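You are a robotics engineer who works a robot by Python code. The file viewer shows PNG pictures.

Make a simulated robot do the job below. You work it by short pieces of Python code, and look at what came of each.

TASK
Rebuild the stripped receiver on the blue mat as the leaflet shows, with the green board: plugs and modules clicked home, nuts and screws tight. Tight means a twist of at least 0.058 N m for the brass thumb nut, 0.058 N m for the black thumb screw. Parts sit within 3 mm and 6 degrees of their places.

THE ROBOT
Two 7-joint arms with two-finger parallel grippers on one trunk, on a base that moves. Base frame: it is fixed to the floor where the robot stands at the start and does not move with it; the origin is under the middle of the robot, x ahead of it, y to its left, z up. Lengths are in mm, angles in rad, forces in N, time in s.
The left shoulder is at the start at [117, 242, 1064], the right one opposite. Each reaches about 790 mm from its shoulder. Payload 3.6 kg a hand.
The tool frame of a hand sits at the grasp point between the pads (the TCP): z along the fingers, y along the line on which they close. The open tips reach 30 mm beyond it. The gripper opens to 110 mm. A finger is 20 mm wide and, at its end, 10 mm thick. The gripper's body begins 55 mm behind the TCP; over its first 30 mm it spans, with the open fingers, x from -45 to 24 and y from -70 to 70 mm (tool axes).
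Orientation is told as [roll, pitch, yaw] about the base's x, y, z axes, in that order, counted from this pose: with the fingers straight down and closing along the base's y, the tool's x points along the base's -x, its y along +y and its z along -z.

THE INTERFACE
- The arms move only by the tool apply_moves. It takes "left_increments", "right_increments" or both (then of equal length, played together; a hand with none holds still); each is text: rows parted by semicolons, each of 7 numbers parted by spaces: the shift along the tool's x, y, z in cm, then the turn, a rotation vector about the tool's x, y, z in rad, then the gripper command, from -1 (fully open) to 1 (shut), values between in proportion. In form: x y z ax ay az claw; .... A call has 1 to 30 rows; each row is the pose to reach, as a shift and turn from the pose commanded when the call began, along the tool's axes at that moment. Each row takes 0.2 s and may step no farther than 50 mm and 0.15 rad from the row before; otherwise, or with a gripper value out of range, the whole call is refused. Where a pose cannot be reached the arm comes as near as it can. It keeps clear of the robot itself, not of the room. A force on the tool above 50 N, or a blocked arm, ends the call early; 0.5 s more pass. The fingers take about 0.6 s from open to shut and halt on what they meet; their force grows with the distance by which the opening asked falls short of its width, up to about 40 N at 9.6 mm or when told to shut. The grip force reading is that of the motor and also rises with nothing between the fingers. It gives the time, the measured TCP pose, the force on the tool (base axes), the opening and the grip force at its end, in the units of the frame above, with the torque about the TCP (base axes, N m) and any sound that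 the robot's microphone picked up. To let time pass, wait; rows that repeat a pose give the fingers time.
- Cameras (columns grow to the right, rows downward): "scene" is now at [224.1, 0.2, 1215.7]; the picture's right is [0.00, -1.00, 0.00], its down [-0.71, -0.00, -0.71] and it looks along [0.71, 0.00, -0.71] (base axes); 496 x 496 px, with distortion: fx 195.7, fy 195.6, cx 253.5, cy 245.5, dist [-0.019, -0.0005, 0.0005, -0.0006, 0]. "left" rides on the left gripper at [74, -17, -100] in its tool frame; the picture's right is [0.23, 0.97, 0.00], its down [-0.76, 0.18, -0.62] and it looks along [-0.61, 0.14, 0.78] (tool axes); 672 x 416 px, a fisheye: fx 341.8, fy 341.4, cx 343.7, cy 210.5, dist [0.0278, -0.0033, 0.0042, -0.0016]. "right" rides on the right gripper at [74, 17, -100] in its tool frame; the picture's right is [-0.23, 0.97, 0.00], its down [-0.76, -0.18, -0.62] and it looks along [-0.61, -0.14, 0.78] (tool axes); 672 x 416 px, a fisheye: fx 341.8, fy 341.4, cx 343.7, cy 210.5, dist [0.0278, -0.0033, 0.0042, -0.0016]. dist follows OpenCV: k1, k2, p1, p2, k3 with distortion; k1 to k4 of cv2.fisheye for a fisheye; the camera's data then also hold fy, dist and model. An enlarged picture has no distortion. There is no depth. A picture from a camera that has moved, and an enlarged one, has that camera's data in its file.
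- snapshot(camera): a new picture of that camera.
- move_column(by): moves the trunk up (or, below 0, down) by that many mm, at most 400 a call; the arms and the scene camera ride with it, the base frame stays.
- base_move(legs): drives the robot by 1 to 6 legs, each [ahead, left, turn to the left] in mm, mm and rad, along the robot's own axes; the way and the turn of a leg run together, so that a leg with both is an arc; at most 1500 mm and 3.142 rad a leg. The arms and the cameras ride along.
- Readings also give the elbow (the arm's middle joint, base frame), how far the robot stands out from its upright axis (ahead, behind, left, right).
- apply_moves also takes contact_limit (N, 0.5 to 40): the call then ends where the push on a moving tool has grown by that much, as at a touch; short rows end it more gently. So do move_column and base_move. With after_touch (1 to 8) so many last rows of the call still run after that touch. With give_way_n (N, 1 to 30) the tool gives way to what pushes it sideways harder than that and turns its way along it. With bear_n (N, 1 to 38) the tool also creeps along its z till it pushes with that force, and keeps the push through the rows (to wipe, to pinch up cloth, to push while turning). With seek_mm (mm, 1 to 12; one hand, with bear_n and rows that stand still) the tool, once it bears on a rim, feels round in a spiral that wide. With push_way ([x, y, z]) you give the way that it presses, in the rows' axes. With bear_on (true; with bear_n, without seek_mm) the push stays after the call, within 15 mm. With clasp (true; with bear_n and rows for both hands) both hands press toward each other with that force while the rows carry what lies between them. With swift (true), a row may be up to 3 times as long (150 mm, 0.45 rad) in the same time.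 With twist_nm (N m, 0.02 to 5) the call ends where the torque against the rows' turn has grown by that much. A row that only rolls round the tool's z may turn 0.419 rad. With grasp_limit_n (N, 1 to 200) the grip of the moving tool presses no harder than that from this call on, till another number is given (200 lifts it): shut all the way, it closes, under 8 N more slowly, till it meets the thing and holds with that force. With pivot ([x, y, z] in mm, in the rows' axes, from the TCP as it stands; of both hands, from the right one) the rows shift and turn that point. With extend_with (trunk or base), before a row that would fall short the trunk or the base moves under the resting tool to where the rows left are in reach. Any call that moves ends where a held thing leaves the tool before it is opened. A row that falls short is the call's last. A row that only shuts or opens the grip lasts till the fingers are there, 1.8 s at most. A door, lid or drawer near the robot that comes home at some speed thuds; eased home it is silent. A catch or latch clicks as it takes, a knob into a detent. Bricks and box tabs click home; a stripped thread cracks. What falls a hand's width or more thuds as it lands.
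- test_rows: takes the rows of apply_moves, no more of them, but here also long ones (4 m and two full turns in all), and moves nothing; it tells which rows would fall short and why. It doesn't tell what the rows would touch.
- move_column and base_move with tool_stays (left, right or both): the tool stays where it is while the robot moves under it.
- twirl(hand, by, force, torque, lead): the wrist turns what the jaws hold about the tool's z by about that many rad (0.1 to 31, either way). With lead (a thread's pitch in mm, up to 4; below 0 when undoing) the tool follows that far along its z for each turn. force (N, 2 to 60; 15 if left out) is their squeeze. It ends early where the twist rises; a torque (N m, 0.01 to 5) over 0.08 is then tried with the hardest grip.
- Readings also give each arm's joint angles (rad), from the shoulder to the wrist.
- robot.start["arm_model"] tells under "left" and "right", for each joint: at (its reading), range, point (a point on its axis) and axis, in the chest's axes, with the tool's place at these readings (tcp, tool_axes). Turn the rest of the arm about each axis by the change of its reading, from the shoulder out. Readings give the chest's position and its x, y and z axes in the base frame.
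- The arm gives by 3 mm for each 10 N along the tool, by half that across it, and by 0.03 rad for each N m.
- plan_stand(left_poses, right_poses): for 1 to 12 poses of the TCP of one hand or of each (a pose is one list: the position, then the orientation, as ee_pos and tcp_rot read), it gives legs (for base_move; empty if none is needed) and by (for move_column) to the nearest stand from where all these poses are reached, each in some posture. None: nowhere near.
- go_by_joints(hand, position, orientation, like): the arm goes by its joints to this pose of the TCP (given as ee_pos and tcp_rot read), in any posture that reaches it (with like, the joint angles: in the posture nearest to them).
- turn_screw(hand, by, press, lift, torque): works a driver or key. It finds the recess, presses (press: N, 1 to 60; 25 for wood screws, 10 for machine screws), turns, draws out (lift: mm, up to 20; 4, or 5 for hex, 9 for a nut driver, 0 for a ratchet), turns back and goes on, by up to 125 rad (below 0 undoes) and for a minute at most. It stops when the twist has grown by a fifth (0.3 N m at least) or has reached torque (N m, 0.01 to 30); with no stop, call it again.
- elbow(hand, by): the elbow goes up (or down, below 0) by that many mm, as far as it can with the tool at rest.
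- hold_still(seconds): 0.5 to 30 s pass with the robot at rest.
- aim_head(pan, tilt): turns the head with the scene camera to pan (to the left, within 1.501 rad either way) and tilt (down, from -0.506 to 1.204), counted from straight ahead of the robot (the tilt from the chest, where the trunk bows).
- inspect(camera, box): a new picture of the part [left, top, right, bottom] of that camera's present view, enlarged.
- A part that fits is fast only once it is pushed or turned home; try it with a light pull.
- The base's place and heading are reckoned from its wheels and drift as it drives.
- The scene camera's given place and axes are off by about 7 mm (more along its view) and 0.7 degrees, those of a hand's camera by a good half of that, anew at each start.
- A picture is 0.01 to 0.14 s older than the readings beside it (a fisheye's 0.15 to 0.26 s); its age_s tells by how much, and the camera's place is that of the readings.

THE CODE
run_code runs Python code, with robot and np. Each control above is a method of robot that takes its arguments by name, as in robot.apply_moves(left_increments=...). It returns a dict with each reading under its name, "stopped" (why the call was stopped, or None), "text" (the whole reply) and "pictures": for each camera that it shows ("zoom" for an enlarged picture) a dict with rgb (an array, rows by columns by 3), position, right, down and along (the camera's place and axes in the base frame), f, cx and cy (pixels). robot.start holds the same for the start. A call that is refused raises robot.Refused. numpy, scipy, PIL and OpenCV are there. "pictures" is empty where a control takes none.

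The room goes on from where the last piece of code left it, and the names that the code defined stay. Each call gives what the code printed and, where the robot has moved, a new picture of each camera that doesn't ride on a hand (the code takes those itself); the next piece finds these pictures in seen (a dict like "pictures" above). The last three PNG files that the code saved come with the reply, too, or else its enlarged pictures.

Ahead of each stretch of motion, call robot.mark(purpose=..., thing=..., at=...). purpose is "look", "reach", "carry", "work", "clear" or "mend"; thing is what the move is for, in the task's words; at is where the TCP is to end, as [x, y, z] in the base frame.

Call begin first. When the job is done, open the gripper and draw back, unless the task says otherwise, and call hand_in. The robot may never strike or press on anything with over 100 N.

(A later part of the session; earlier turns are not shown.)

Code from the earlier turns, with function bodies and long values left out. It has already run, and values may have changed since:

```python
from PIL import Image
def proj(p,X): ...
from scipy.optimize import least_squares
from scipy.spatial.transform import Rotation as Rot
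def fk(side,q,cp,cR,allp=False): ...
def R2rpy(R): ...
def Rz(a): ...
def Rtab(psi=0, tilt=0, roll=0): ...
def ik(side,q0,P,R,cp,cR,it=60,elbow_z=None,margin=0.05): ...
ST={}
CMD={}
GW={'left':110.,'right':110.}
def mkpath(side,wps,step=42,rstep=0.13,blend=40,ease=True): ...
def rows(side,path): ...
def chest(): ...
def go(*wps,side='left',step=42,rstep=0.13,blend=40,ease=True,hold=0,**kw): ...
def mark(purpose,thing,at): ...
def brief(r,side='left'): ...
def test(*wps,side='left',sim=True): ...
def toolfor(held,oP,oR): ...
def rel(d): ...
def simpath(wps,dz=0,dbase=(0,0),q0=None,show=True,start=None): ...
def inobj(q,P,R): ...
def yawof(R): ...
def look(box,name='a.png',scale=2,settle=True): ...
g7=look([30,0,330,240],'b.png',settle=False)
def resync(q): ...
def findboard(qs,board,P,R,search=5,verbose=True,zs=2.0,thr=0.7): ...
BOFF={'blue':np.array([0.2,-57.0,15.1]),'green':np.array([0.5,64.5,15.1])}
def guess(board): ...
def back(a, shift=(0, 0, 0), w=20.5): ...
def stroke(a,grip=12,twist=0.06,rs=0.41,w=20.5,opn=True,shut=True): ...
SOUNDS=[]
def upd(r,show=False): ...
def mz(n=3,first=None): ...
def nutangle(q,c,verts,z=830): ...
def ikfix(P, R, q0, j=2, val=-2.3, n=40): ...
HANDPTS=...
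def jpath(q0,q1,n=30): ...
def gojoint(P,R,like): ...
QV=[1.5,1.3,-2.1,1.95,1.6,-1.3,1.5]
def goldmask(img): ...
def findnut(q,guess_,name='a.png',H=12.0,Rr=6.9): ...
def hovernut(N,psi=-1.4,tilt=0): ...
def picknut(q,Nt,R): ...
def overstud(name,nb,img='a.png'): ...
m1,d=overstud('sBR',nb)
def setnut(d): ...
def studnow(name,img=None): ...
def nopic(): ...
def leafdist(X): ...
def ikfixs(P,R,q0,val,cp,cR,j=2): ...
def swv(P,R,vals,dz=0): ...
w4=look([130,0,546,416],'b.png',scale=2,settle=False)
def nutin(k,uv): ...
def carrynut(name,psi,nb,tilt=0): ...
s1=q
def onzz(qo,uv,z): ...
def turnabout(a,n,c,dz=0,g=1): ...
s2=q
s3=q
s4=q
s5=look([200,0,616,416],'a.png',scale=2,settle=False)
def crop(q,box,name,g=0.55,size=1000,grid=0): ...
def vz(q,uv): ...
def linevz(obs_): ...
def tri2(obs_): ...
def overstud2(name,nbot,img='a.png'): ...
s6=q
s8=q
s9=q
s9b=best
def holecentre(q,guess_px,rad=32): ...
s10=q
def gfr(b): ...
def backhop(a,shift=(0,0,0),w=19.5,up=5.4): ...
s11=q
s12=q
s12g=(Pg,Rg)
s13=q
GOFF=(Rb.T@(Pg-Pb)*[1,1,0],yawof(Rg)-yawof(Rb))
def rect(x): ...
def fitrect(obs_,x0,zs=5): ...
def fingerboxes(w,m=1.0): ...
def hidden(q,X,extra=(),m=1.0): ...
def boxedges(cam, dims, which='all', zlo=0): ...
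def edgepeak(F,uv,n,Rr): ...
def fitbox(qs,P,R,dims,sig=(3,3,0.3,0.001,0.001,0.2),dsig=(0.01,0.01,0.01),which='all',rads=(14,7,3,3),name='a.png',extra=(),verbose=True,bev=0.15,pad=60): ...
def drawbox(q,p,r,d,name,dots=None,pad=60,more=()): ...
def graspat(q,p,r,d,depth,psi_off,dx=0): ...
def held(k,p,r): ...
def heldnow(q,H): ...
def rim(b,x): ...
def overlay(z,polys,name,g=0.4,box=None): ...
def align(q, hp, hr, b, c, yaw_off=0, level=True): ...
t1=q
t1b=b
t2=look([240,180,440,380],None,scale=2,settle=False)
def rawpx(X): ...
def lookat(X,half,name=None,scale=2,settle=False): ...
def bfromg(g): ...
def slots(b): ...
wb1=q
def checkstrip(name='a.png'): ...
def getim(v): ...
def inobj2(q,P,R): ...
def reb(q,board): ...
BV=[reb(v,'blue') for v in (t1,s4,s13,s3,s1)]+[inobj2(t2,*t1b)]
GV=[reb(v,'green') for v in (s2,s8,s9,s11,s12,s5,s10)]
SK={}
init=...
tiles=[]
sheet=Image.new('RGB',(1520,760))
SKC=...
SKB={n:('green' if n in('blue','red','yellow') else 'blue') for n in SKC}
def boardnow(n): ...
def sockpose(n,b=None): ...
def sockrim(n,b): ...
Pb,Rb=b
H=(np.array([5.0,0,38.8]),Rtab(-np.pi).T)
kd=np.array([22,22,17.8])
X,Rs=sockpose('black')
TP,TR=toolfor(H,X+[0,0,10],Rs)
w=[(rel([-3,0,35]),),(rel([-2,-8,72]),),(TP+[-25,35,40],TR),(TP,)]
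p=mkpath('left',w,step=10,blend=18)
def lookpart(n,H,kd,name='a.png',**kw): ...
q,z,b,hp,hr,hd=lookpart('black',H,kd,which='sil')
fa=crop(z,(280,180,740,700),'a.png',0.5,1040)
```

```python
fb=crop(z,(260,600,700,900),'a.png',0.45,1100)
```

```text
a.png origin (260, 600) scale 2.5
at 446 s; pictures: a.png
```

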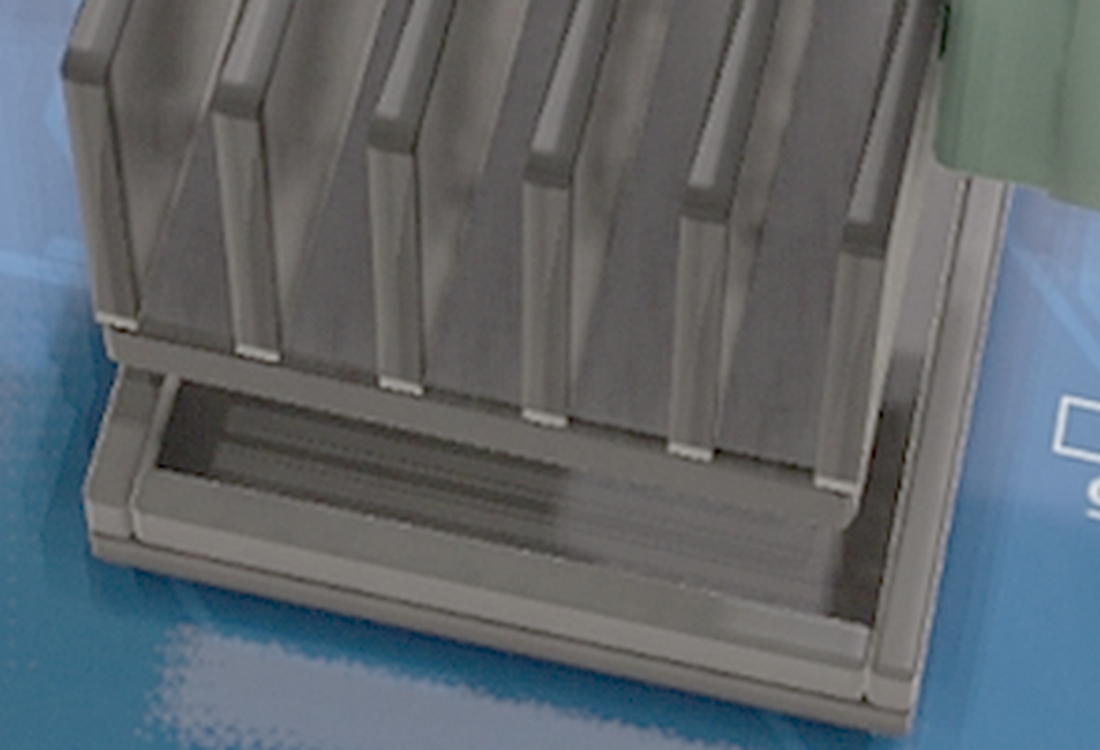

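```python
def fitpts(z,P,R,pts,h0,sig=(2,2,2,0.02,0.02,0.05),hs=1.0):
    def un(x): return P+x[:3],Rot.from_rotvec(x[3:6]).as_matrix()@R,h0+x[6]
    def f(x):
        p,r,h=un(x); return np.r_[np.concatenate([proj(z,p+r@[m[0],m[1],m[2]*h])-uv for m,uv in pts])/0.8,x[:6]/np.array(sig),x[6]/hs]
    s=least_squares(f,np.zeros(7),x_scale=np.r_[sig,1]); print('res',(s.fun[:-7]*0.8).round(1)); return un(s.x)
pts=[((11,-11,1),fb(61,72)),((11,11,1),fb(888,250)),((11,-11,0),fb(107,362)),((11,11,0),fb(857,531)),((-11,-9.8,1),fa(218,366)),((-11,6.84,1),fa(674,456))]
hp,hr,h=fitpts(z,*heldnow(q,H),pts,17.8); Hn=held(q,hp,hr); kd=np.array([22,22,h])
print('h',h,'in tool',Hn[0].round(2),'from socket',(b[1].T@(hp-b[0])-np.r_[SKC['black'],4.4]).round(2),'yaw %.4f'%(yawof(hr)-yawof(b[1])),hr[:2,2].round(4).tolist())
print('socket back corners',onzz(inobj(z,*b),fb(80,497),4.4).round(2),onzz(inobj(z,*b),fb(921,680),4.4).round(2),'inner',onzz(inobj(z,*b),fb(156,466),4.4).round(2),onzz(inobj(z,*b),fb(876,624),4.4).round(2))
```

```text
res [-0.1 -0.3  0.2  0.2  0.2  0.1 -0.2 -0.1  0.   0.3 -0.1 -0.2]
h 17.69860412141312 in tool [ 6.89 -0.06 37.06] from socket [ 2.   -0.38 10.44] yaw -0.0082 [0.0034, -0.0038]
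socket back corners [  8.97 -24.05   4.4 ] [8.85 1.96 4.4 ] inner [  7.49 -22.06   4.4 ] [7.45 0.34 4.4 ]
at 446 s; pictures: none, as the robot has not moved
```

```python
hp=hp+0.003*(hp-z['position']); H=held(q,hp,hr)
def insert(n,q,hp,hr,b,yaw_off=0,lim=4,level=True):
    P,R=align(q,hp,hr,b,np.r_[SKC[n],4.4],yaw_off,level); print('shift',P-CMD['left'][0]); n0=len(SOUNDS)
    r=go((P+[0,0,2.5],R),(P+[0,0,-5.5],),step=3,contact_limit=lim,blend=1); return r,len(SOUNDS)>n0
def where(n,H):
    q=look([150,0,530,330],None,scale=2); z=look([260,90,420,250],None,scale=1.5,settle=False); b=findboard([q,z],SKB[n],*boardnow(SKB[n]),search=6,verbose=False); hp,hr=heldnow(q,H)
    print('from socket',(b[1].T@(hp-b[0])-np.r_[SKC[n],4.4]).round(2).tolist(),'yaw %.4f'%(yawof(hr)-yawof(b[1])),'F',ST['left_ft_force'],'board',b[0].round(1)); return q,z,b,hp,hr
r,snap=insert('black',q,hp,hr,b)
q,z,b,hp,hr=where('black',H); drawbox(z,hp,hr,kd,'a.png',more=sockrim('black',b))
```

```text
shift [ -1.91   0.54 -10.06]
  SOUND 448.1 heard: snap
t 448.1 stop: stopped in row 7 (left hand): the force on the tool changed by as much as was asked; the commanded pose now lies on the row's line, as far along as the tool got | P [921.1, -349.2, 856.6] rpy [-0.005, -0.001, 3.13] F [-0.1, 1.3, 1.2] M [0.02, 0.02, -0.04] w 20.9 gf 22.6
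   q [0.68, 1.47, -1.26, 1.35, 1.92, -1.06, -1.81] elbow [ 783. -168. 1222.] cmd [ 921.1 -349.2  856.6]
   > heard: snap
   > stopped in row 7 (left hand): the force on the tool changed by as much as was asked; the commanded pose now lies on the row's line, as far along as the tool got
from socket [-0.16, -0.0, -2.3] yaw 0.0009 F [-1.1, 1.1, 1.5] board [ 929.5 -337.7  816.1]
at 449 s; pictures: scene, a.png
```

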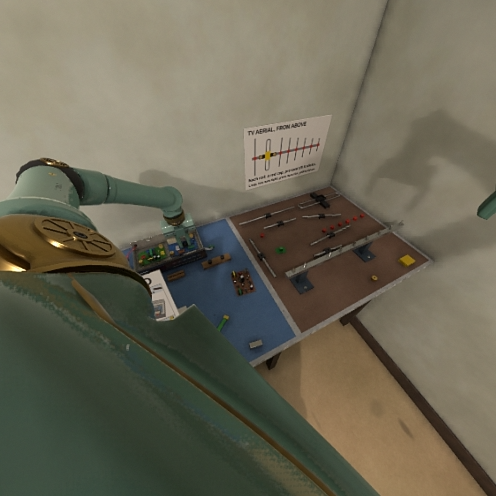

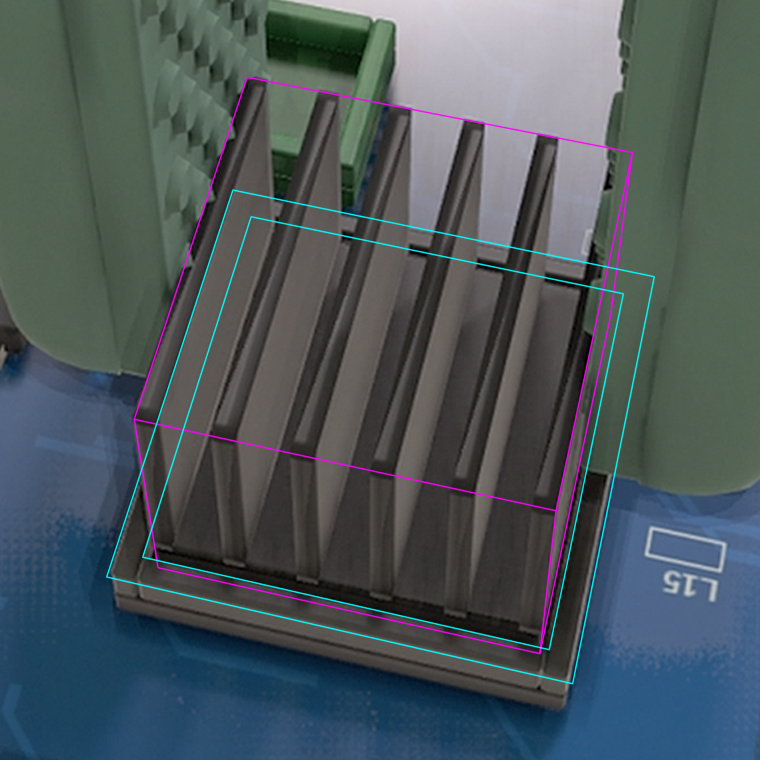

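```python
def presspull(thing,down=3.2,up=1.3):
    mark('work',thing,CMD['left'][0]); P,R=CMD['left']; g=GW['left']; n0=len(SOUNDS)
    path=[(P+[0,0,z],R,g) for z in (-down/2,-down,-down,-down/2,0,up,up,up)]
    r=upd(robot.apply_moves(left_increments=rows('left',path))); CMD['left']=(P+[0,0,up],R); brief(r); return r
resync(q); r=presspull('heat sink')
q,z,b,hp,hr=where('black',H)
X=[onzz(w4,np.array(p,float),815) for p in ((926,631),(982,652),(924,765),(863,735))]; c=np.mean(X,0); yw=np.arctan2(*(X[3]+X[2]-X[0]-X[1])[1::-1])-np.pi/2; print(c,yw,np.linalg.norm(X[0]-X[1]),np.linalg.norm(X[1]-X[2]))
cp_,cr_,cd_=fitbox([w4],[c[0],c[1],800.7],Rz(yw),(14,36,14),dsig=(0.3,0.3,3),name='a.png')
```

```text
t 450.2 stop: None | P [921.1, -349.2, 856.6] rpy [-0.005, -0.002, 3.128] F [-1.1, 1.4, -0.4] M [0.04, 0.01, 0.05] w 20.9 gf 22.8
   q [0.67, 1.47, -1.25, 1.36, 1.92, -1.07, -1.81] elbow [ 781. -168. 1222.] cmd [ 919.9 -349.   857.4]
from socket [-0.16, -0.0, -2.3] yaw 0.0007 F [-1.1, 0.5, -1.4] board [ 929.6 -337.6  816. ]
[ 461.4 -442.9  815. ] -0.17940845839986075 13.654617567234753 37.26550322943146
box [461.63, -438.61, 800.69] yaw -0.1653 up [-0.0, 0.0] dims [14.0, 36.07, 19.36] n 137 med 0.07
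at 451 s; pictures: scene, a.png
```

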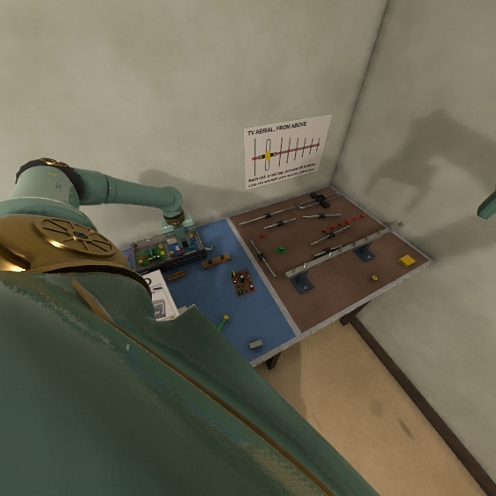

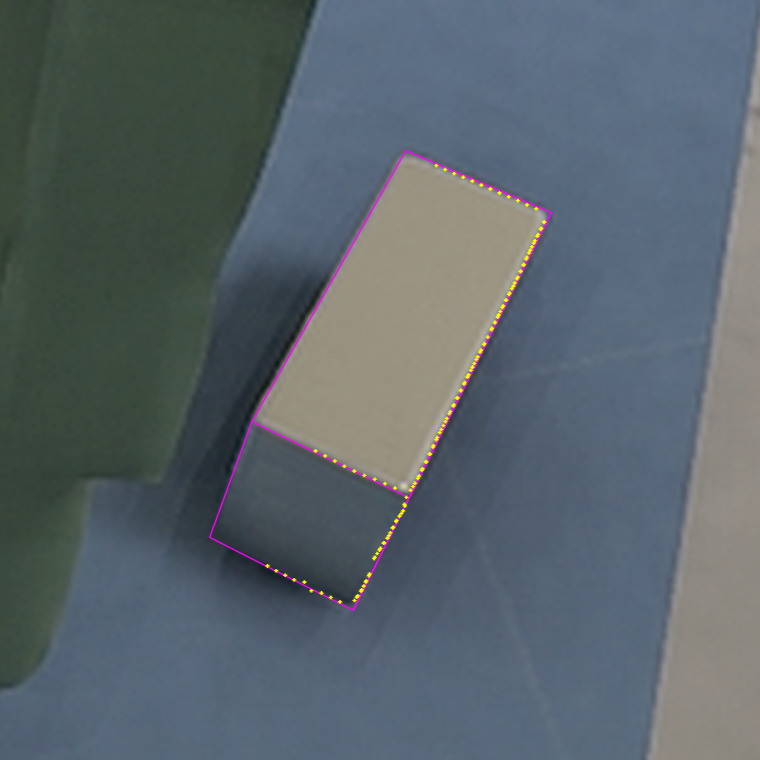

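```python
cp,cR=chest(); q0=np.array(ST['left_joint angles']); qL,*_=ik('left',q0,rel([-10,-25,95]),CMD['left'][1],cp,cR)
RC=Rtab(-np.pi/2-0.165); GC=cp_+[0,0,cd_[2]+22]+RC@[-14.5,0,0]; W1=np.array([545,-470,930.]); print(GC)
for val in (-1.7,-2.0,-2.25):
    qe,e=ikfixs(W1,RC,np.array(QV),val,cp,cR); jpath(qL,qe); simpath([(GC+[0,0,30],),(GC,)],q0=qe,start=(W1,RC))
print([fk('left',qL+(qe-qL)*t,cp,cR)[0].round(0).tolist() for t in np.linspace(0,1,11)])
```

```text
[ 459.25 -452.91  842.05]
 joints: arm clear 134 hand clear 90 zmin 871 umax 1005 mid [[813.0, -421.0, 916.0], [705.0, -458.0, 903.0], [619.0, -472.0, 911.0]] end elbow [ 775. -307. 1184.] [ 1.22  1.01 -1.7   2.37  1.55 -1.68  1.39]
 sim: err 0.0 0.00 q [0.99, 0.71, -1.82, 2.22, 1.25, -1.66, 1.62] elbow [ 722. -356. 1105.] d 319 clear 93 93
 joints: arm clear 150 hand clear 96 zmin 870 umax 1005 mid [[809.0, -430.0, 913.0], [695.0, -472.0, 903.0], [609.0, -483.0, 912.0]] end elbow [ 777. -331. 1222.] [ 1.48  0.97 -2.    2.37  1.51 -1.49  1.39]
 sim: err 0.0 0.00 q [1.21, 0.64, -2.06, 2.22, 1.22, -1.49, 1.7] elbow [ 721. -396. 1142.] d 319 clear 129 129
 joints: arm clear 160 hand clear 99 zmin 868 umax 1005 mid [[802.0, -441.0, 910.0], [680.0, -489.0, 901.0], [595.0, -495.0, 913.0]] end elbow [ 772. -356. 1259.] [ 1.7   0.89 -2.25  2.37  1.47 -1.31  1.41]
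 sim: err 0.0 0.00 q [1.37, 0.56, -2.25, 2.22, 1.19, -1.33, 1.77] elbow [ 711. -430. 1173.] d 319 clear 158 158
[[910.0, -374.0, 952.0], [866.0, -403.0, 930.0], [821.0, -431.0, 914.0], [775.0, -455.0, 905.0], [730.0, -474.0, 901.0], [687.0, -488.0, 901.0], [648.0, -495.0, 904.0], [613.0, -497.0, 909.0], [584.0, -492.0, 916.0], [561.0, -483.0, 923.0], [545.0, -470.0, 930.0]]
at 451 s; pictures: none, as the robot has not moved
```

```python
def release(thing,w,lift,more=()):
    mark('clear',thing,rel(lift)); go((rel([0,0,-1.0]),None,w),ease=False,hold=1,quiet=True); return go((rel([0,0,22]),),(rel(lift),),*more,quiet=True,blend=15)
release('heat sink',27,[-10,-25,95])
mark('reach','grey can',GC)
qe,e=ikfixs(W1,RC,np.array(QV),-2.05,*chest()); r=gojoint(W1,RC,qe)
test((GC+[0,0,30],),(GC,)); qq=simpath([(GC+[0,0,30],),(GC,)],show=False)
if qq[2]<-1.75:
    r=go((GC+[0,0,28],None,24),step=35)
    q=look([230,40,450,260],None,scale=2); resync(q)
    dz=q['pose'][0][2]-q['cmd'][0][2]
    p_,r_,d_=fitbox([q],cp_+[0,0,dz],cr_,(14,36,19.4),sig=(3,3,0.7,0.001,0.001,0.1),dsig=(0.05,0.05,1))
```

```text
t 455.9 stop: None | P [544.2, -470.2, 930.4] rpy [-0.0, 0.003, -1.732] F [0.4, 0.6, 0.2] M [0.0, 0.01, 0.01] w 27.0 gf 0.0
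   q [1.51, 0.97, -2.02, 2.37, 1.51, -1.48, 1.4] elbow [ 779. -335. 1228.] cmd [ 545. -470.  930.]
test: every row is in reach
 sim: err 0.0 q [1.23, 0.64, -2.08, 2.22, 1.22, -1.47, 1.71] elbow [ 720. -399. 1145.] d 319 leaflet clearance 132
t 457.4 stop: None | P [458.1, -453.1, 868.3] rpy [0.002, 0.005, -1.732] F [-0.1, 1.2, -0.8] M [-0.01, -0.01, 0.0] w 25.3 gf 0.2
   q [1.28, 0.65, -2.06, 2.3, 1.3, -1.53, 1.75] elbow [ 723. -405. 1155.] cmd [ 459.2 -452.9  870.1]
box [463.24, -439.61, 801.51] yaw -0.1632 up [0.0001, 0.0] dims [14.03, 35.99, 19.43] n 193 med 0.45
at 458 s; pictures: scene, a.png
```

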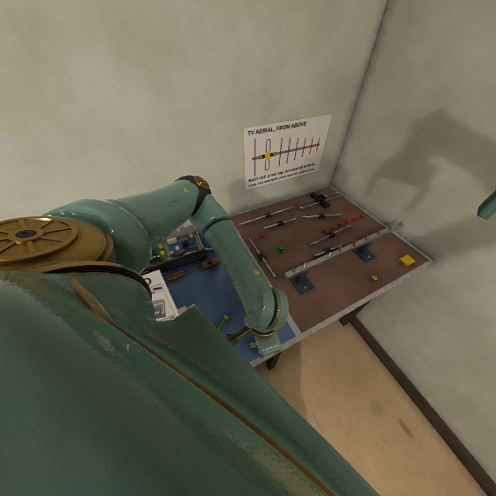

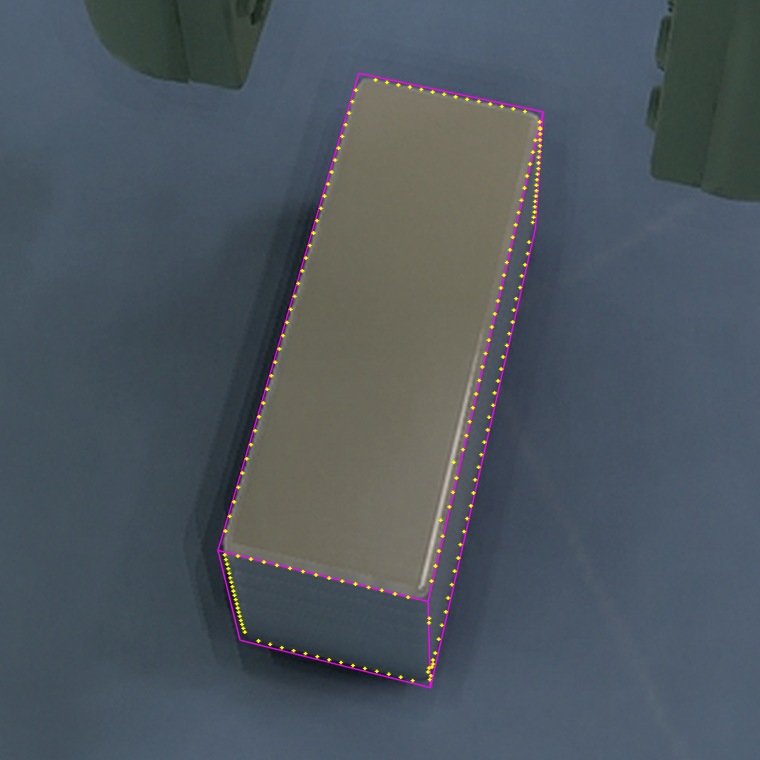

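```python
def pick(q,p,r,d,depth,psi_off,dx,wopen,grip=30,name='a.png',**kw):
    G,RG=graspat(q,p,r,d,depth,psi_off,dx)
    go((G+[0,0,depth+3],RG,wopen),(G,),step=16,blend=4,quiet=True)
    go((None,None,0),grasp_limit_n=grip,ease=False,hold=1)
    k=look([250,60,430,240],None,scale=1.6)
    p0=p+(k['pose'][0]-q['pose'][0])-(k['cmd'][0]-q['cmd'][0])
    a=dict(sig=(2,2,0.8,0.005,0.005,0.05),dsig=(0.05,0.05,0.2),rads=(16,8,4,3),bev=0.12); a.update(kw)
    kp,kr,kd=fitbox([k],p0,r,d,name=name,**a); H=held(k,kp,kr); print('in tool',H[0].round(2).tolist()); return k,H,kd
k,H,kd=pick(q,p_,r_,d_,8.5,-np.pi/2,-14.5,22,grip=35)
```

```text
t 460.0 stop: None | P [460.4, -453.8, 842.3] rpy [-0.002, -0.003, -1.741] F [0.3, 0.1, 0.1] M [-0.0, -0.03, 0.0] w 12.8 gf 36.4
   q [1.22, 0.66, -2.07, 2.23, 1.22, -1.47, 1.69] elbow [ 722. -396. 1145.] cmd [ 460.9 -453.5  841.8]
box [462.45, -439.25, 801.36] yaw -0.1681 up [0.0025, 0.0007] dims [14.03, 35.98, 19.36] n 138 med 0.38
in tool [14.03, -0.09, 41.45]
at 461 s; pictures: scene, a.png
```

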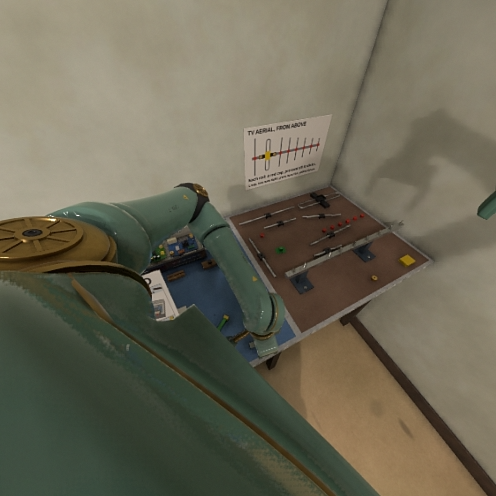

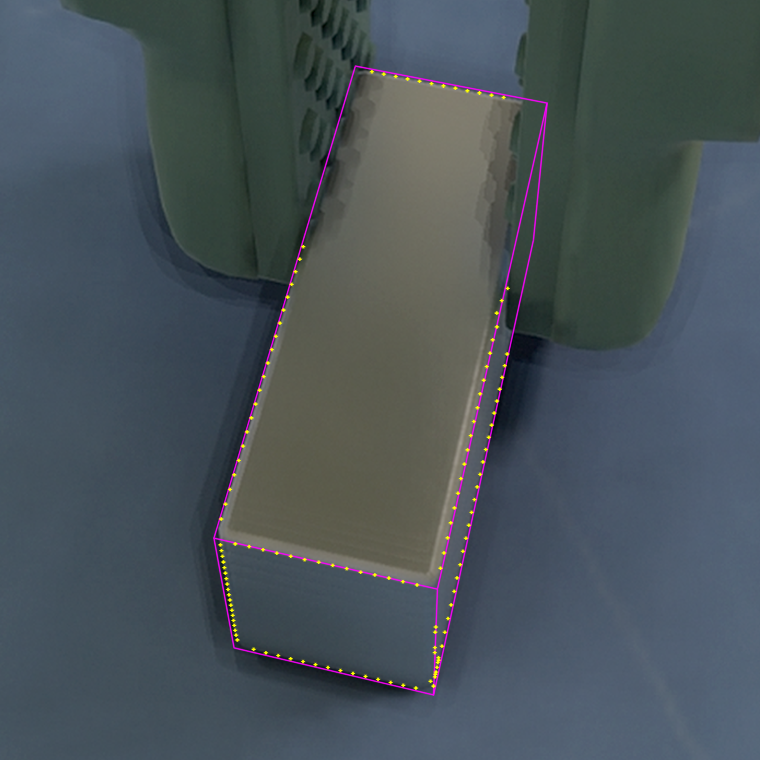

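```python
X,Rs=sockpose('can'); TP,TR=toolfor(H,X+[-2,-2.5,17],Rs); print(TP,R2rpy(TR))
w=[(rel([5,-5,50]),),((600,-480,910),),((800,-420,920),TR),(TP+[-25,-8,42],),(TP+[-3,0,25],),(TP,)]
qq=simpath(w); p=mkpath('left',w,step=10,blend=25); print([(P+R@H[0]).round(0).tolist() for P,R,g in p if 810<P[0]<880], round(min(min(leafdist(P+R@h) for h in HANDPTS) for P,R,g in p)))
mark('carry','grey can',TP+[2,2.5,-19.4])
r=go(*w,blend=25)
q,z,b,hp,hr,hd=lookpart('can',H,kd,sig=(0.7,0.5,0.4,0.01,0.02,0.02),rads=(6,4,3))
print('finger edge in blue',b[1].T@(q['pose'][0]+q['pose'][1]@[10,-17,30]-b[0]),b[1].T@(q['pose'][0]+q['pose'][1]@[10,17,30]-b[0]))
```

```text
[ 959.09 -364.51  878.68] [-0.   -0.   -1.59]
 sim: err 0.0 0.00 q [1.43, 1.39, -2.05, 1.16, 2.14, -1.08, -0.41] elbow [ 790. -200. 1237.] d 533 clear 140 185
[[811.0, -402.0, 878.0], [820.0, -399.0, 879.0], [829.0, -396.0, 879.0], [839.0, -392.0, 879.0], [848.0, -389.0, 879.0], [857.0, -386.0, 879.0], [867.0, -382.0, 879.0], [876.0, -379.0, 879.0]] 82
t 464.0 stop: None | P [961.2, -366.7, 877.8] rpy [0.0, -0.009, -1.591] F [-0.2, -0.2, -1.1] M [-0.02, 0.02, 0.0] w 12.8 gf 36.0
   q [1.43, 1.39, -2.04, 1.15, 2.15, -1.08, -0.43] elbow [ 788. -201. 1236.] cmd [ 959.1 -364.5  878.7]
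blue n 11 [929.67, -337.92, 815.51] yaw -0.0164 tilt [-0.2  0.1] rms 0.15
box [960.7, -352.71, 835.82] yaw -0.0194 up [0.0069, 0.0043] dims [14.03, 35.98, 19.41] n 134 med 0.32
in tool [14.04, -0.1, 41.58] | from socket [1.17, -5.29, 15.91] yaw -0.0030 F [0.0, 0.3, -0.1]
finger edge in blue [ 14.38 -18.12  31.98] [ 48.38 -18.33  31.88]
at 464 s; pictures: scene, a.png
```

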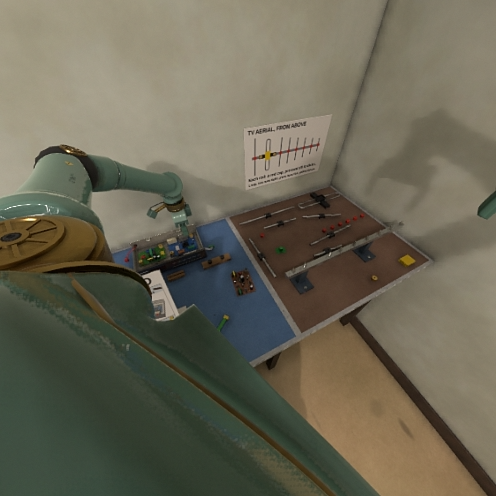

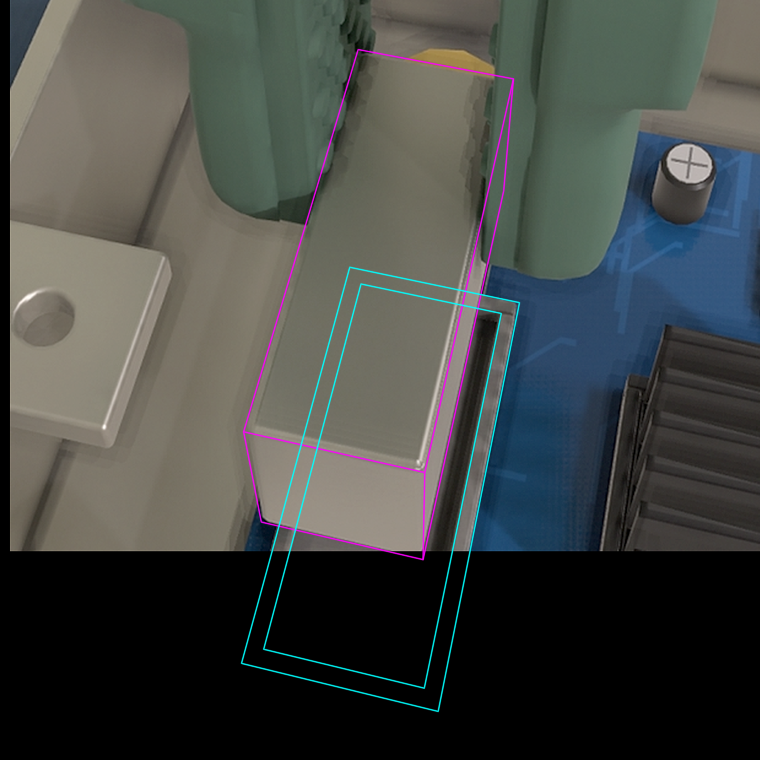

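```python
H=held(q,hp,hr)
r,snap=insert('can',q,hp,hr,b)
q,z,b,hp,hr=where('can',H); drawbox(q,hp,hr,kd,'a.png',more=sockrim('can',b))
if snap: resync(q); r=presspull('grey can',up=2.0); q,z,b,hp,hr=where('can',H)
```

```text
shift [ -1.33   5.12 -15.97]
  SOUND 466.9 heard: snap
t 466.9 stop: stopped in row 9 (left hand): the force on the tool changed by as much as was asked; the commanded pose now lies on the row's line, as far along as the tool got | P [959.4, -361.1, 860.7] rpy [0.0, -0.002, -1.596] F [3.4, -0.1, -0.3] M [-0.08, 0.02, -0.02] w 12.8 gf 36.4
   q [1.37, 1.37, -2.05, 1.13, 2.17, -1.02, -0.46] elbow [ 790. -207. 1226.] cmd [ 959.4 -361.1  860.7]
   > heard: snap
   > stopped in row 9 (left hand): the force on the tool changed by as much as was asked; the commanded pose now lies on the row's line, as far along as the tool got
from socket [0.07, 0.21, -1.44] yaw -0.0025 F [2.9, 0.0, -1.1] board [ 929.3 -339.6  816.3]
t 469.1 stop: None | P [960.3, -361.5, 861.4] rpy [0.002, -0.002, -1.596] F [0.0, -0.5, -4.3] M [-0.08, -0.09, -0.04] w 12.8 gf 36.3
   q [1.37, 1.37, -2.04, 1.14, 2.16, -1.02, -0.46] elbow [ 789. -205. 1227.] cmd [ 959.2 -361.9  862.8]
from socket [0.07, 0.24, -1.19] yaw -0.0016 F [0.2, -0.5, -5.2] board [ 929.9 -337.3  816.1]
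at 470 s; pictures: scene, a.png
```

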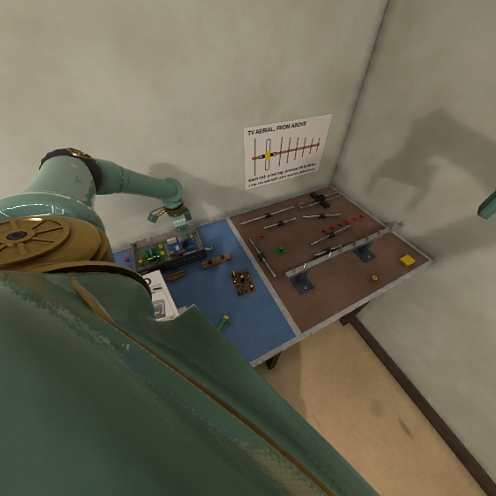

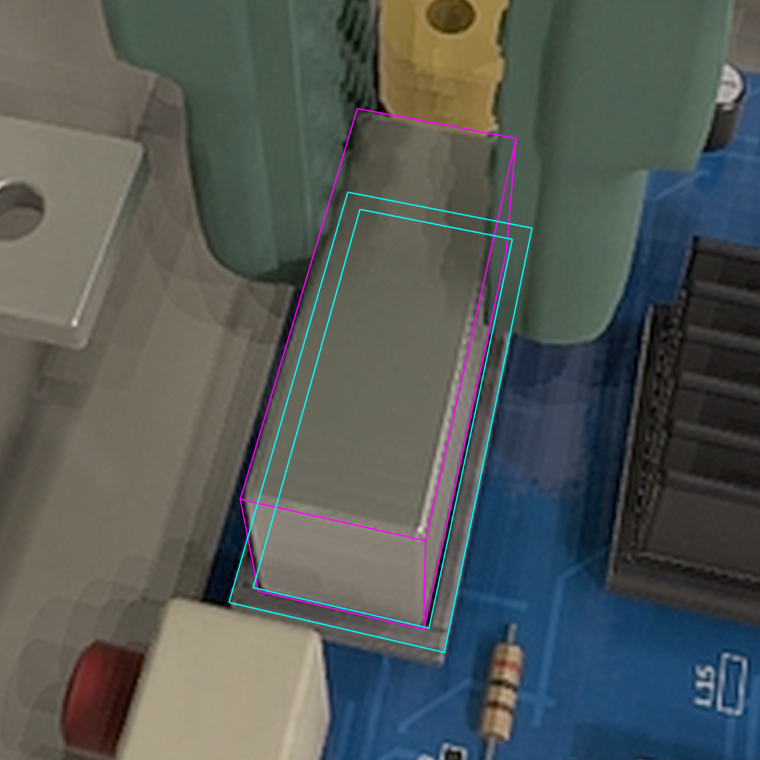

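```python
print(proj(wb1,np.array([735,-180,808.])), proj(s6,np.array([828,-137,808.])))
best=None
for yw in (0.6,0.8,1.0,-0.6,-0.8,-1.0):
    pass
fa=crop(wb1,(850,380,1090,620),'a.png',0.6,720); fb=crop(s6,(1040,840,1280,1080),'b.png',0.7,720)
G12=inobj(s12,*s12g); G9=inobj(s9,*gfr(s9b)); 
print('band back right',tri2([(G12,np.array([1083,845.])),(G9,np.array([299,903.]))]),'band back left',tri2([(G12,np.array([1066,781.])),(G9,np.array([370,904.]))]),'front right',tri2([(G12,np.array([815,864.])),(G9,np.array([320,652.]))]))
print('core back right',onzz(G12,np.array([1087,868.]),19.5),'bobbin base',onzz(G12,np.array([1040,988.]),1.5),onzz(G12,np.array([1038,935.]),14))
```

```text
[925.9  385.28] [1138.42  962.15]
a.png origin (850, 380) scale 3.0
b.png origin (1040, 840) scale 3.0
band back right (array([16.28, -5.36, 19.42]), [0.01, 0.01]) band back left (array([16.89,  1.85, 18.42]), [0.03, 0.03]) front right (array([-12.55,  -5.68,  19.5 ]), [0.06, 0.06])
core back right [15.97 -7.73 19.5 ] bobbin base [ 13.79 -15.52   1.5 ] [ 10.88 -12.69  14.  ]
at 470 s; pictures: a.png, b.png
```

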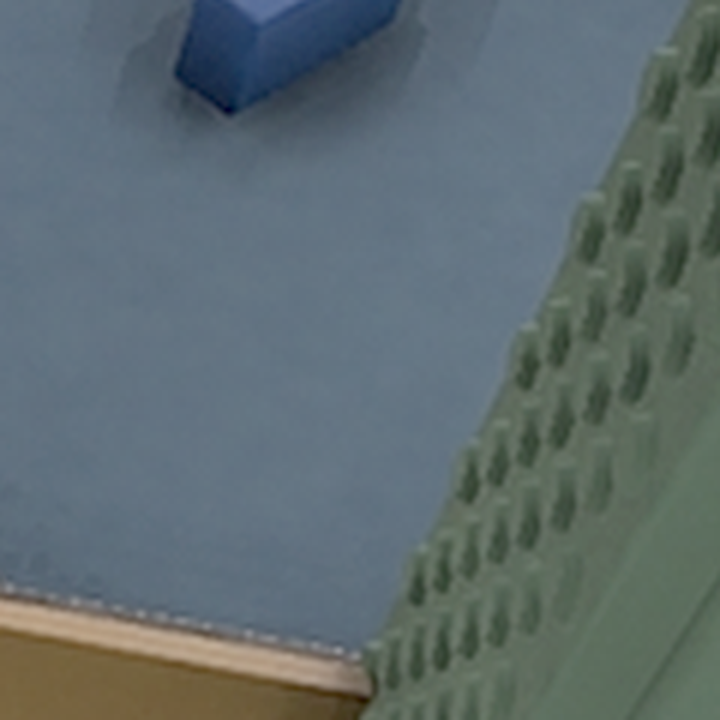

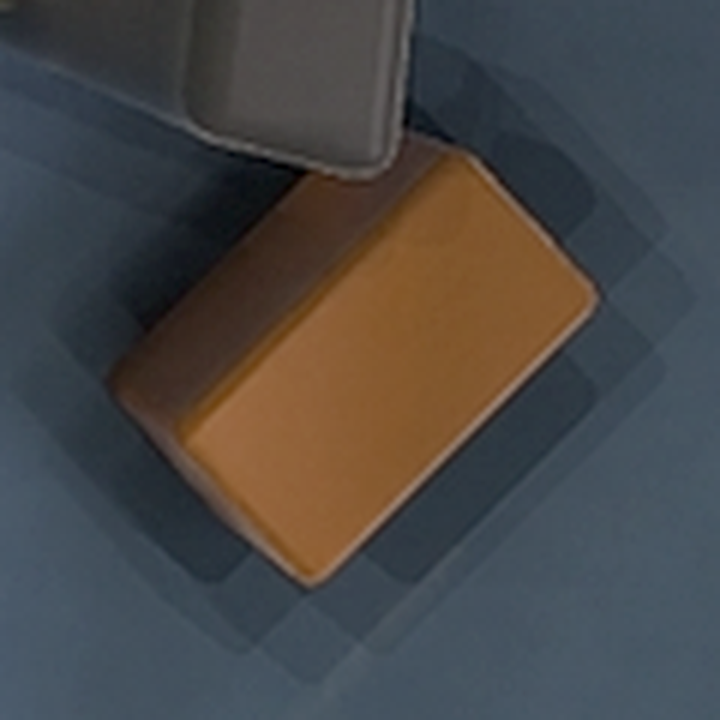

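```python
X=[onzz(s6,fb(*p),811) for p in ((465,152),(600,297),(315,588),(176,438))]; c=np.mean(X,0); yw=np.arctan2(*(X[3]+X[2]-X[0]-X[1])[1::-1])-np.pi/2; print(c,yw,np.linalg.norm(X[0]-X[1]),np.linalg.norm(X[1]-X[2]))
op,or_,od=fitbox([s6],[c[0],c[1],800.7],Rz(yw),(11,20,10),dsig=(2,2,3),name='a.png',rads=(8,5,3,2))
a=onzz(wb1,fa(176,72),800.7); b_=onzz(wb1,fa(232,115),800.7); c_=onzz(wb1,fa(395,20),800.7); print(a,b_,c_,np.linalg.norm(a-b_),np.linalg.norm(c_-b_))
yw=np.arctan2(*(c_-b_)[1::-1])-np.pi/2
bp,br,bd=fitbox([wb1],(a+c_)/2,Rz(yw),(8,24,12),dsig=(2,2,3),name='b.png',rads=(8,5,3,2))
```

```text
[ 824.78 -138.39  811.  ] -0.6340100431048752 8.36404511242284 19.646997100275648
box [825.78, -138.7, 800.7] yaw -0.6380 up [-0.0, 0.0] dims [8.68, 19.96, 13.51] n 115 med 0.18
[ 735.74 -183.36  800.7 ] [ 740.55 -177.88  800.7 ] [ 723.28 -162.32  800.7 ] 7.291731359378725 23.25417729578175
box [730.04, -173.15, 800.69] yaw 0.8446 up [-0.0, -0.0] dims [7.86, 23.62, 12.89] n 79 med 0.17
at 470 s; pictures: a.png, b.png
```

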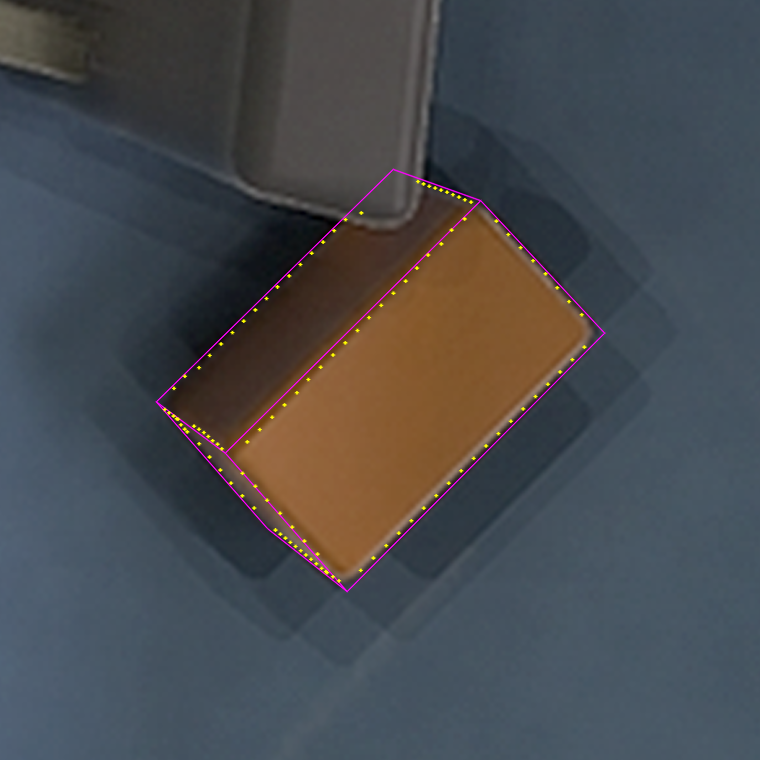

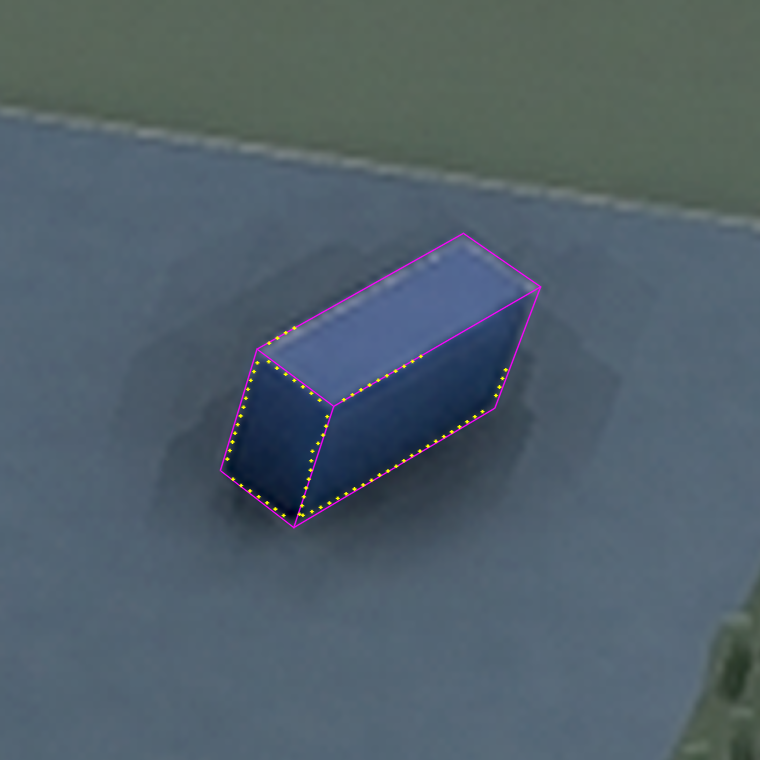

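```python
def handclear(w): p=mkpath('left',w,step=10); return round(min(min(leafdist(P+R@h) for h in HANDPTS) for P,R,g in p))
RB=Rtab(0.845); GB_=bp+[0,0,13+22.5]+RB@[-3,0,0]
w=[(rel([0,-1,45]),None,20),((830,-260,915),Rtab(-0.3),34),(GB_+[10,-5,60],RB),(GB_+[0,0,27],)]
test(*w,(GB_,)); print(handclear(w+[(GB_,)]))
cp,cR=chest(); qq=np.array(ST['left_joint angles'])
for i,(P,R,g) in enumerate(mkpath('left',w+[(GB_,)])):
    qq,e1,e2,pts=ik('left',qq,P,R,cp,cR,it=15)
    if i%3==0: print(qq.round(2),pts[3].round(0))
```

```text
test: every row is in reach
 sim: err 0.0 q [1.57, 2.11, -2.51, 2.08, 1.17, -0.82, 2.5] elbow [ 685.   -1. 1256.] d 354 leaflet clearance 90
79
[ 1.44  1.41 -2.03  1.18  2.12 -1.09 -0.4 ] [ 790. -195. 1238.]
[ 1.53  1.61 -2.02  1.48  1.96 -1.18  0.13] [ 777. -137. 1253.]
[ 1.51  1.75 -2.01  1.69  1.84 -1.17  0.61] [ 760.  -96. 1259.]
[ 1.47  1.88 -2.    1.87  1.74 -1.15  1.06] [ 739.  -61. 1268.]
[ 1.43  1.99 -2.03  2.01  1.65 -1.09  1.48] [ 719.  -36. 1278.]
[ 1.4   2.08 -2.09  2.1   1.54 -1.03  1.87] [ 700.  -15. 1285.]
[ 1.41  2.18 -2.17  2.18  1.43 -0.98  2.26] [ 677.    5. 1290.]
[ 1.57  2.11 -2.51  2.08  1.17 -0.82  2.5 ] [ 685.   -1. 1256.]
at 470 s; pictures: scene
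```

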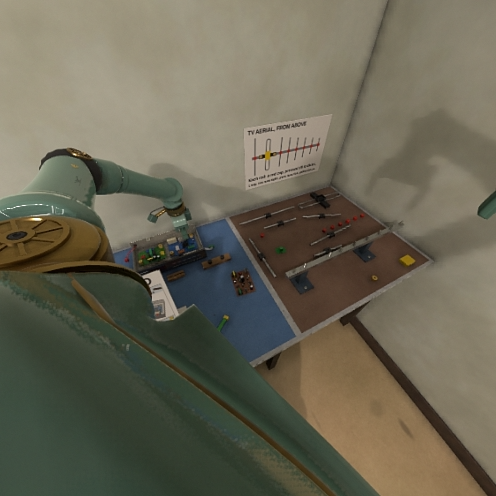

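```python
mark('clear','grey can',rel([0,0,45])); go((rel([0,0,-1.6]),None,19),ease=False,hold=1,quiet=True)
mark('reach','blue plug',GB_)
w=[(rel([0,-0.5,47]),None,19),((830,-260,915),Rtab(-0.3),34),(GB_+[10,-5,60],RB),(GB_+[0,0,26],)]
r=go(*w,blend=14)
q=look([230,40,450,260],None,scale=2); resync(q); dz=q['pose'][0][2]-q['cmd'][0][2]
p_,r_,d_=fitbox([q],bp+[0,0,dz],br,(8,24,13.3),sig=(3,3,0.7,0.001,0.001,0.1),dsig=(0.05,0.05,1),rads=(24,12,5,3))
```

```text
t 475.4 stop: None | P [731.5, -170.6, 861.9] rpy [-0.002, -0.007, 0.85] F [-0.7, -0.5, 0.4] M [-0.02, 0.02, 0.03] w 34.0 gf 0.1
   q [1.49, 2.18, -2.38, 2.16, 1.23, -0.89, 2.48] elbow [ 672.    4. 1272.] cmd [ 732.  -170.9  862.2]
box [729.97, -173.31, 801.81] yaw 0.8400 up [-0.0, -0.0] dims [8.0, 24.02, 12.71] n 129 med 0.31
at 476 s; pictures: scene, a.png
```

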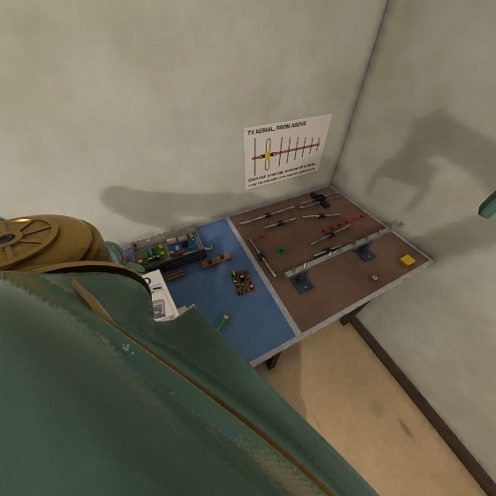

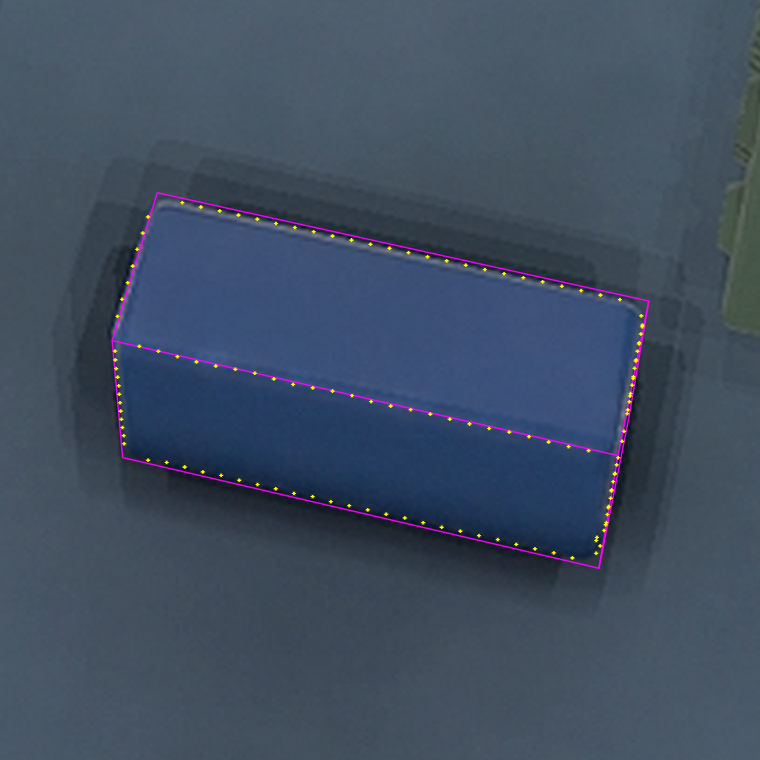

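```python
k,H,kd=pick(q,p_,r_,np.array([8,24,13.0]),7,0,-3,31,grip=30,name=None,bev=0.17)
X,Rs=sockpose('blue'); TP,TR=toolfor(H,X+[1,0,14],Rs); print(TP,R2rpy(TR))
w=[(rel([5,0,50]),),((830,-195,912),Rtab(0.2)),(TP+[-25,0,40],TR),(TP+[0,0,22],),(TP,)]
qq=simpath(w); p=mkpath('left',w,step=10,blend=22); print([(P+R@H[0]).round(0).tolist() for P,R,g in p if 810<P[0]<860 or P[0]>925], handclear(w))
if abs(H[0][1])<1 and 22<ST['left_gripper_width']<24.5:
    mark('carry','blue plug',TP+[-1,0,-16.3]); r=go(*w,blend=22)
    q,z,b,hp,hr,hd=lookpart('blue',H,kd,sig=(0.7,0.5,0.4,0.01,0.02,0.02),rads=(6,4,3),bev=0.17)
```

```text
t 477.8 stop: None | P [732.2, -173.0, 836.5] rpy [-0.002, 0.004, 0.837] F [-0.7, 0.1, 1.3] M [0.03, -0.0, 0.03] w 22.9 gf 27.0
   q [1.55, 2.11, -2.49, 2.08, 1.18, -0.81, 2.48] elbow [ 685.   -4. 1258.] cmd [ 732.6 -171.9  837.3]
box [731.23, -174.46, 801.67] yaw 0.8396 up [-0.0009, -0.0008] dims [7.99, 24.0, 12.88] n 84 med 0.24
in tool [3.14, -0.16, 36.36]
[ 964.57 -213.56  870.55] [-0.  0. -0.]
 sim: err 0.0 0.00 q [1.46, 1.66, -2.22, 1.2, 2.23, -0.95, 0.82] elbow [ 769. -119. 1251.] d 528 clear 95 192
[[808.0, -191.0, 870.0], [817.0, -193.0, 873.0], [827.0, -195.0, 874.0], [836.0, -197.0, 875.0], [846.0, -199.0, 875.0], [855.0, -200.0, 875.0], [923.0, -212.0, 874.0], [933.0, -213.0, 873.0], [942.0, -214.0, 870.0], [950.0, -214.0, 864.0], [958.0, -214.0, 858.0], [961.0, -214.0, 849.0], [961.0, -214.0, 839.0], [961.0, -214.0, 834.0]] 84
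t 481.0 stop: None | P [965.1, -214.2, 871.2] rpy [-0.002, 0.003, -0.003] F [-0.3, 1.0, 0.4] M [0.03, -0.03, 0.01] w 22.9 gf 26.8
   q [1.46, 1.66, -2.22, 1.2, 2.23, -0.95, 0.81] elbow [ 768. -119. 1250.] cmd [ 964.6 -213.6  870.5]
green n 15 [930.99, -217.64, 816.35] yaw -0.0006 tilt [ 0.2 -0.4] rms 0.40
box [961.22, -214.13, 833.29] yaw 0.0034 up [-0.0078, 0.0021] dims [7.99, 24.0, 12.74] n 87 med 0.12
in tool [3.14, -0.12, 36.4] | from socket [3.15, -0.5, 12.53] yaw 0.0040 F [0.5, 0.2, -0.3]
at 481 s; pictures: scene, a.png
```

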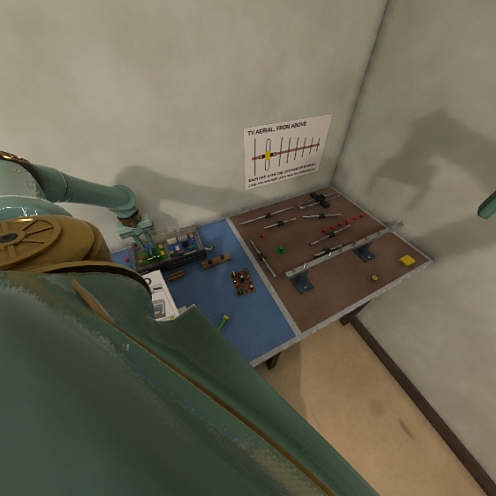

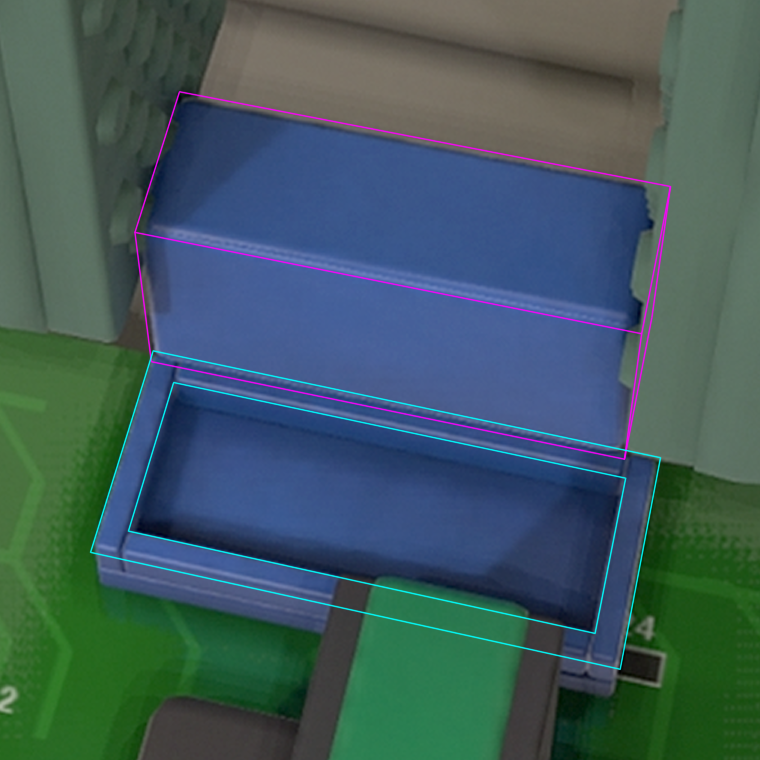

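```python
def plugin(n,thing,q,hp,hr,b,kd,yaw_off=0,img='a.png'):
    H=held(q,hp,hr); r,snap=insert(n,q,hp,hr,b,yaw_off)
    q,z,b,hp,hr=where(n,H)
    if snap: resync(q); r=presspull(thing,up=1.8); q,z,b,hp,hr=where(n,H)
    if img: drawbox(z,hp,hr,kd,img,more=sockrim(n,b))
    return snap,H,q,z,b,hp,hr
snap,H,q,z,b,hp,hr=plugin('blue','blue plug',q,hp,hr,b,kd)
```

```text
shift [ -2.86   0.41 -12.55]
  SOUND 483.6 heard: snap
t 483.6 stop: stopped in row 8 (left hand): the force on the tool changed by as much as was asked; the commanded pose now lies on the row's line, as far along as the tool got | P [963.1, -214.2, 855.9] rpy [0.001, 0.014, -0.009] F [-1.1, 0.7, -1.0] M [0.04, -0.03, 0.05] w 22.9 gf 26.6
   q [1.43, 1.61, -2.27, 1.17, 2.3, -0.89, 0.76] elbow [ 773. -131. 1247.] cmd [ 963.1 -214.2  855.9]
   > heard: snap
   > stopped in row 8 (left hand): the force on the tool changed by as much as was asked; the commanded pose now lies on the row's line, as far along as the tool got
from socket [-0.12, -0.04, -2.0] yaw -0.0033 F [-2.2, -0.3, -2.1] board [ 931.7 -218.6  816.5]
t 485.7 stop: None | P [962.3, -213.8, 855.4] rpy [-0.0, 0.011, -0.01] F [-0.1, 0.4, -4.9] M [0.03, -0.06, 0.01] w 22.9 gf 27.2
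   q [1.43, 1.62, -2.26, 1.18, 2.29, -0.89, 0.77] elbow [ 770. -129. 1244.] cmd [ 962.7 -214.4  857.4]
from socket [-0.13, -0.04, -1.95] yaw -0.0038 F [-0.5, -1.1, -6.0] board [ 931.9 -217.7  816.2]
at 486 s; pictures: scene, a.png
```

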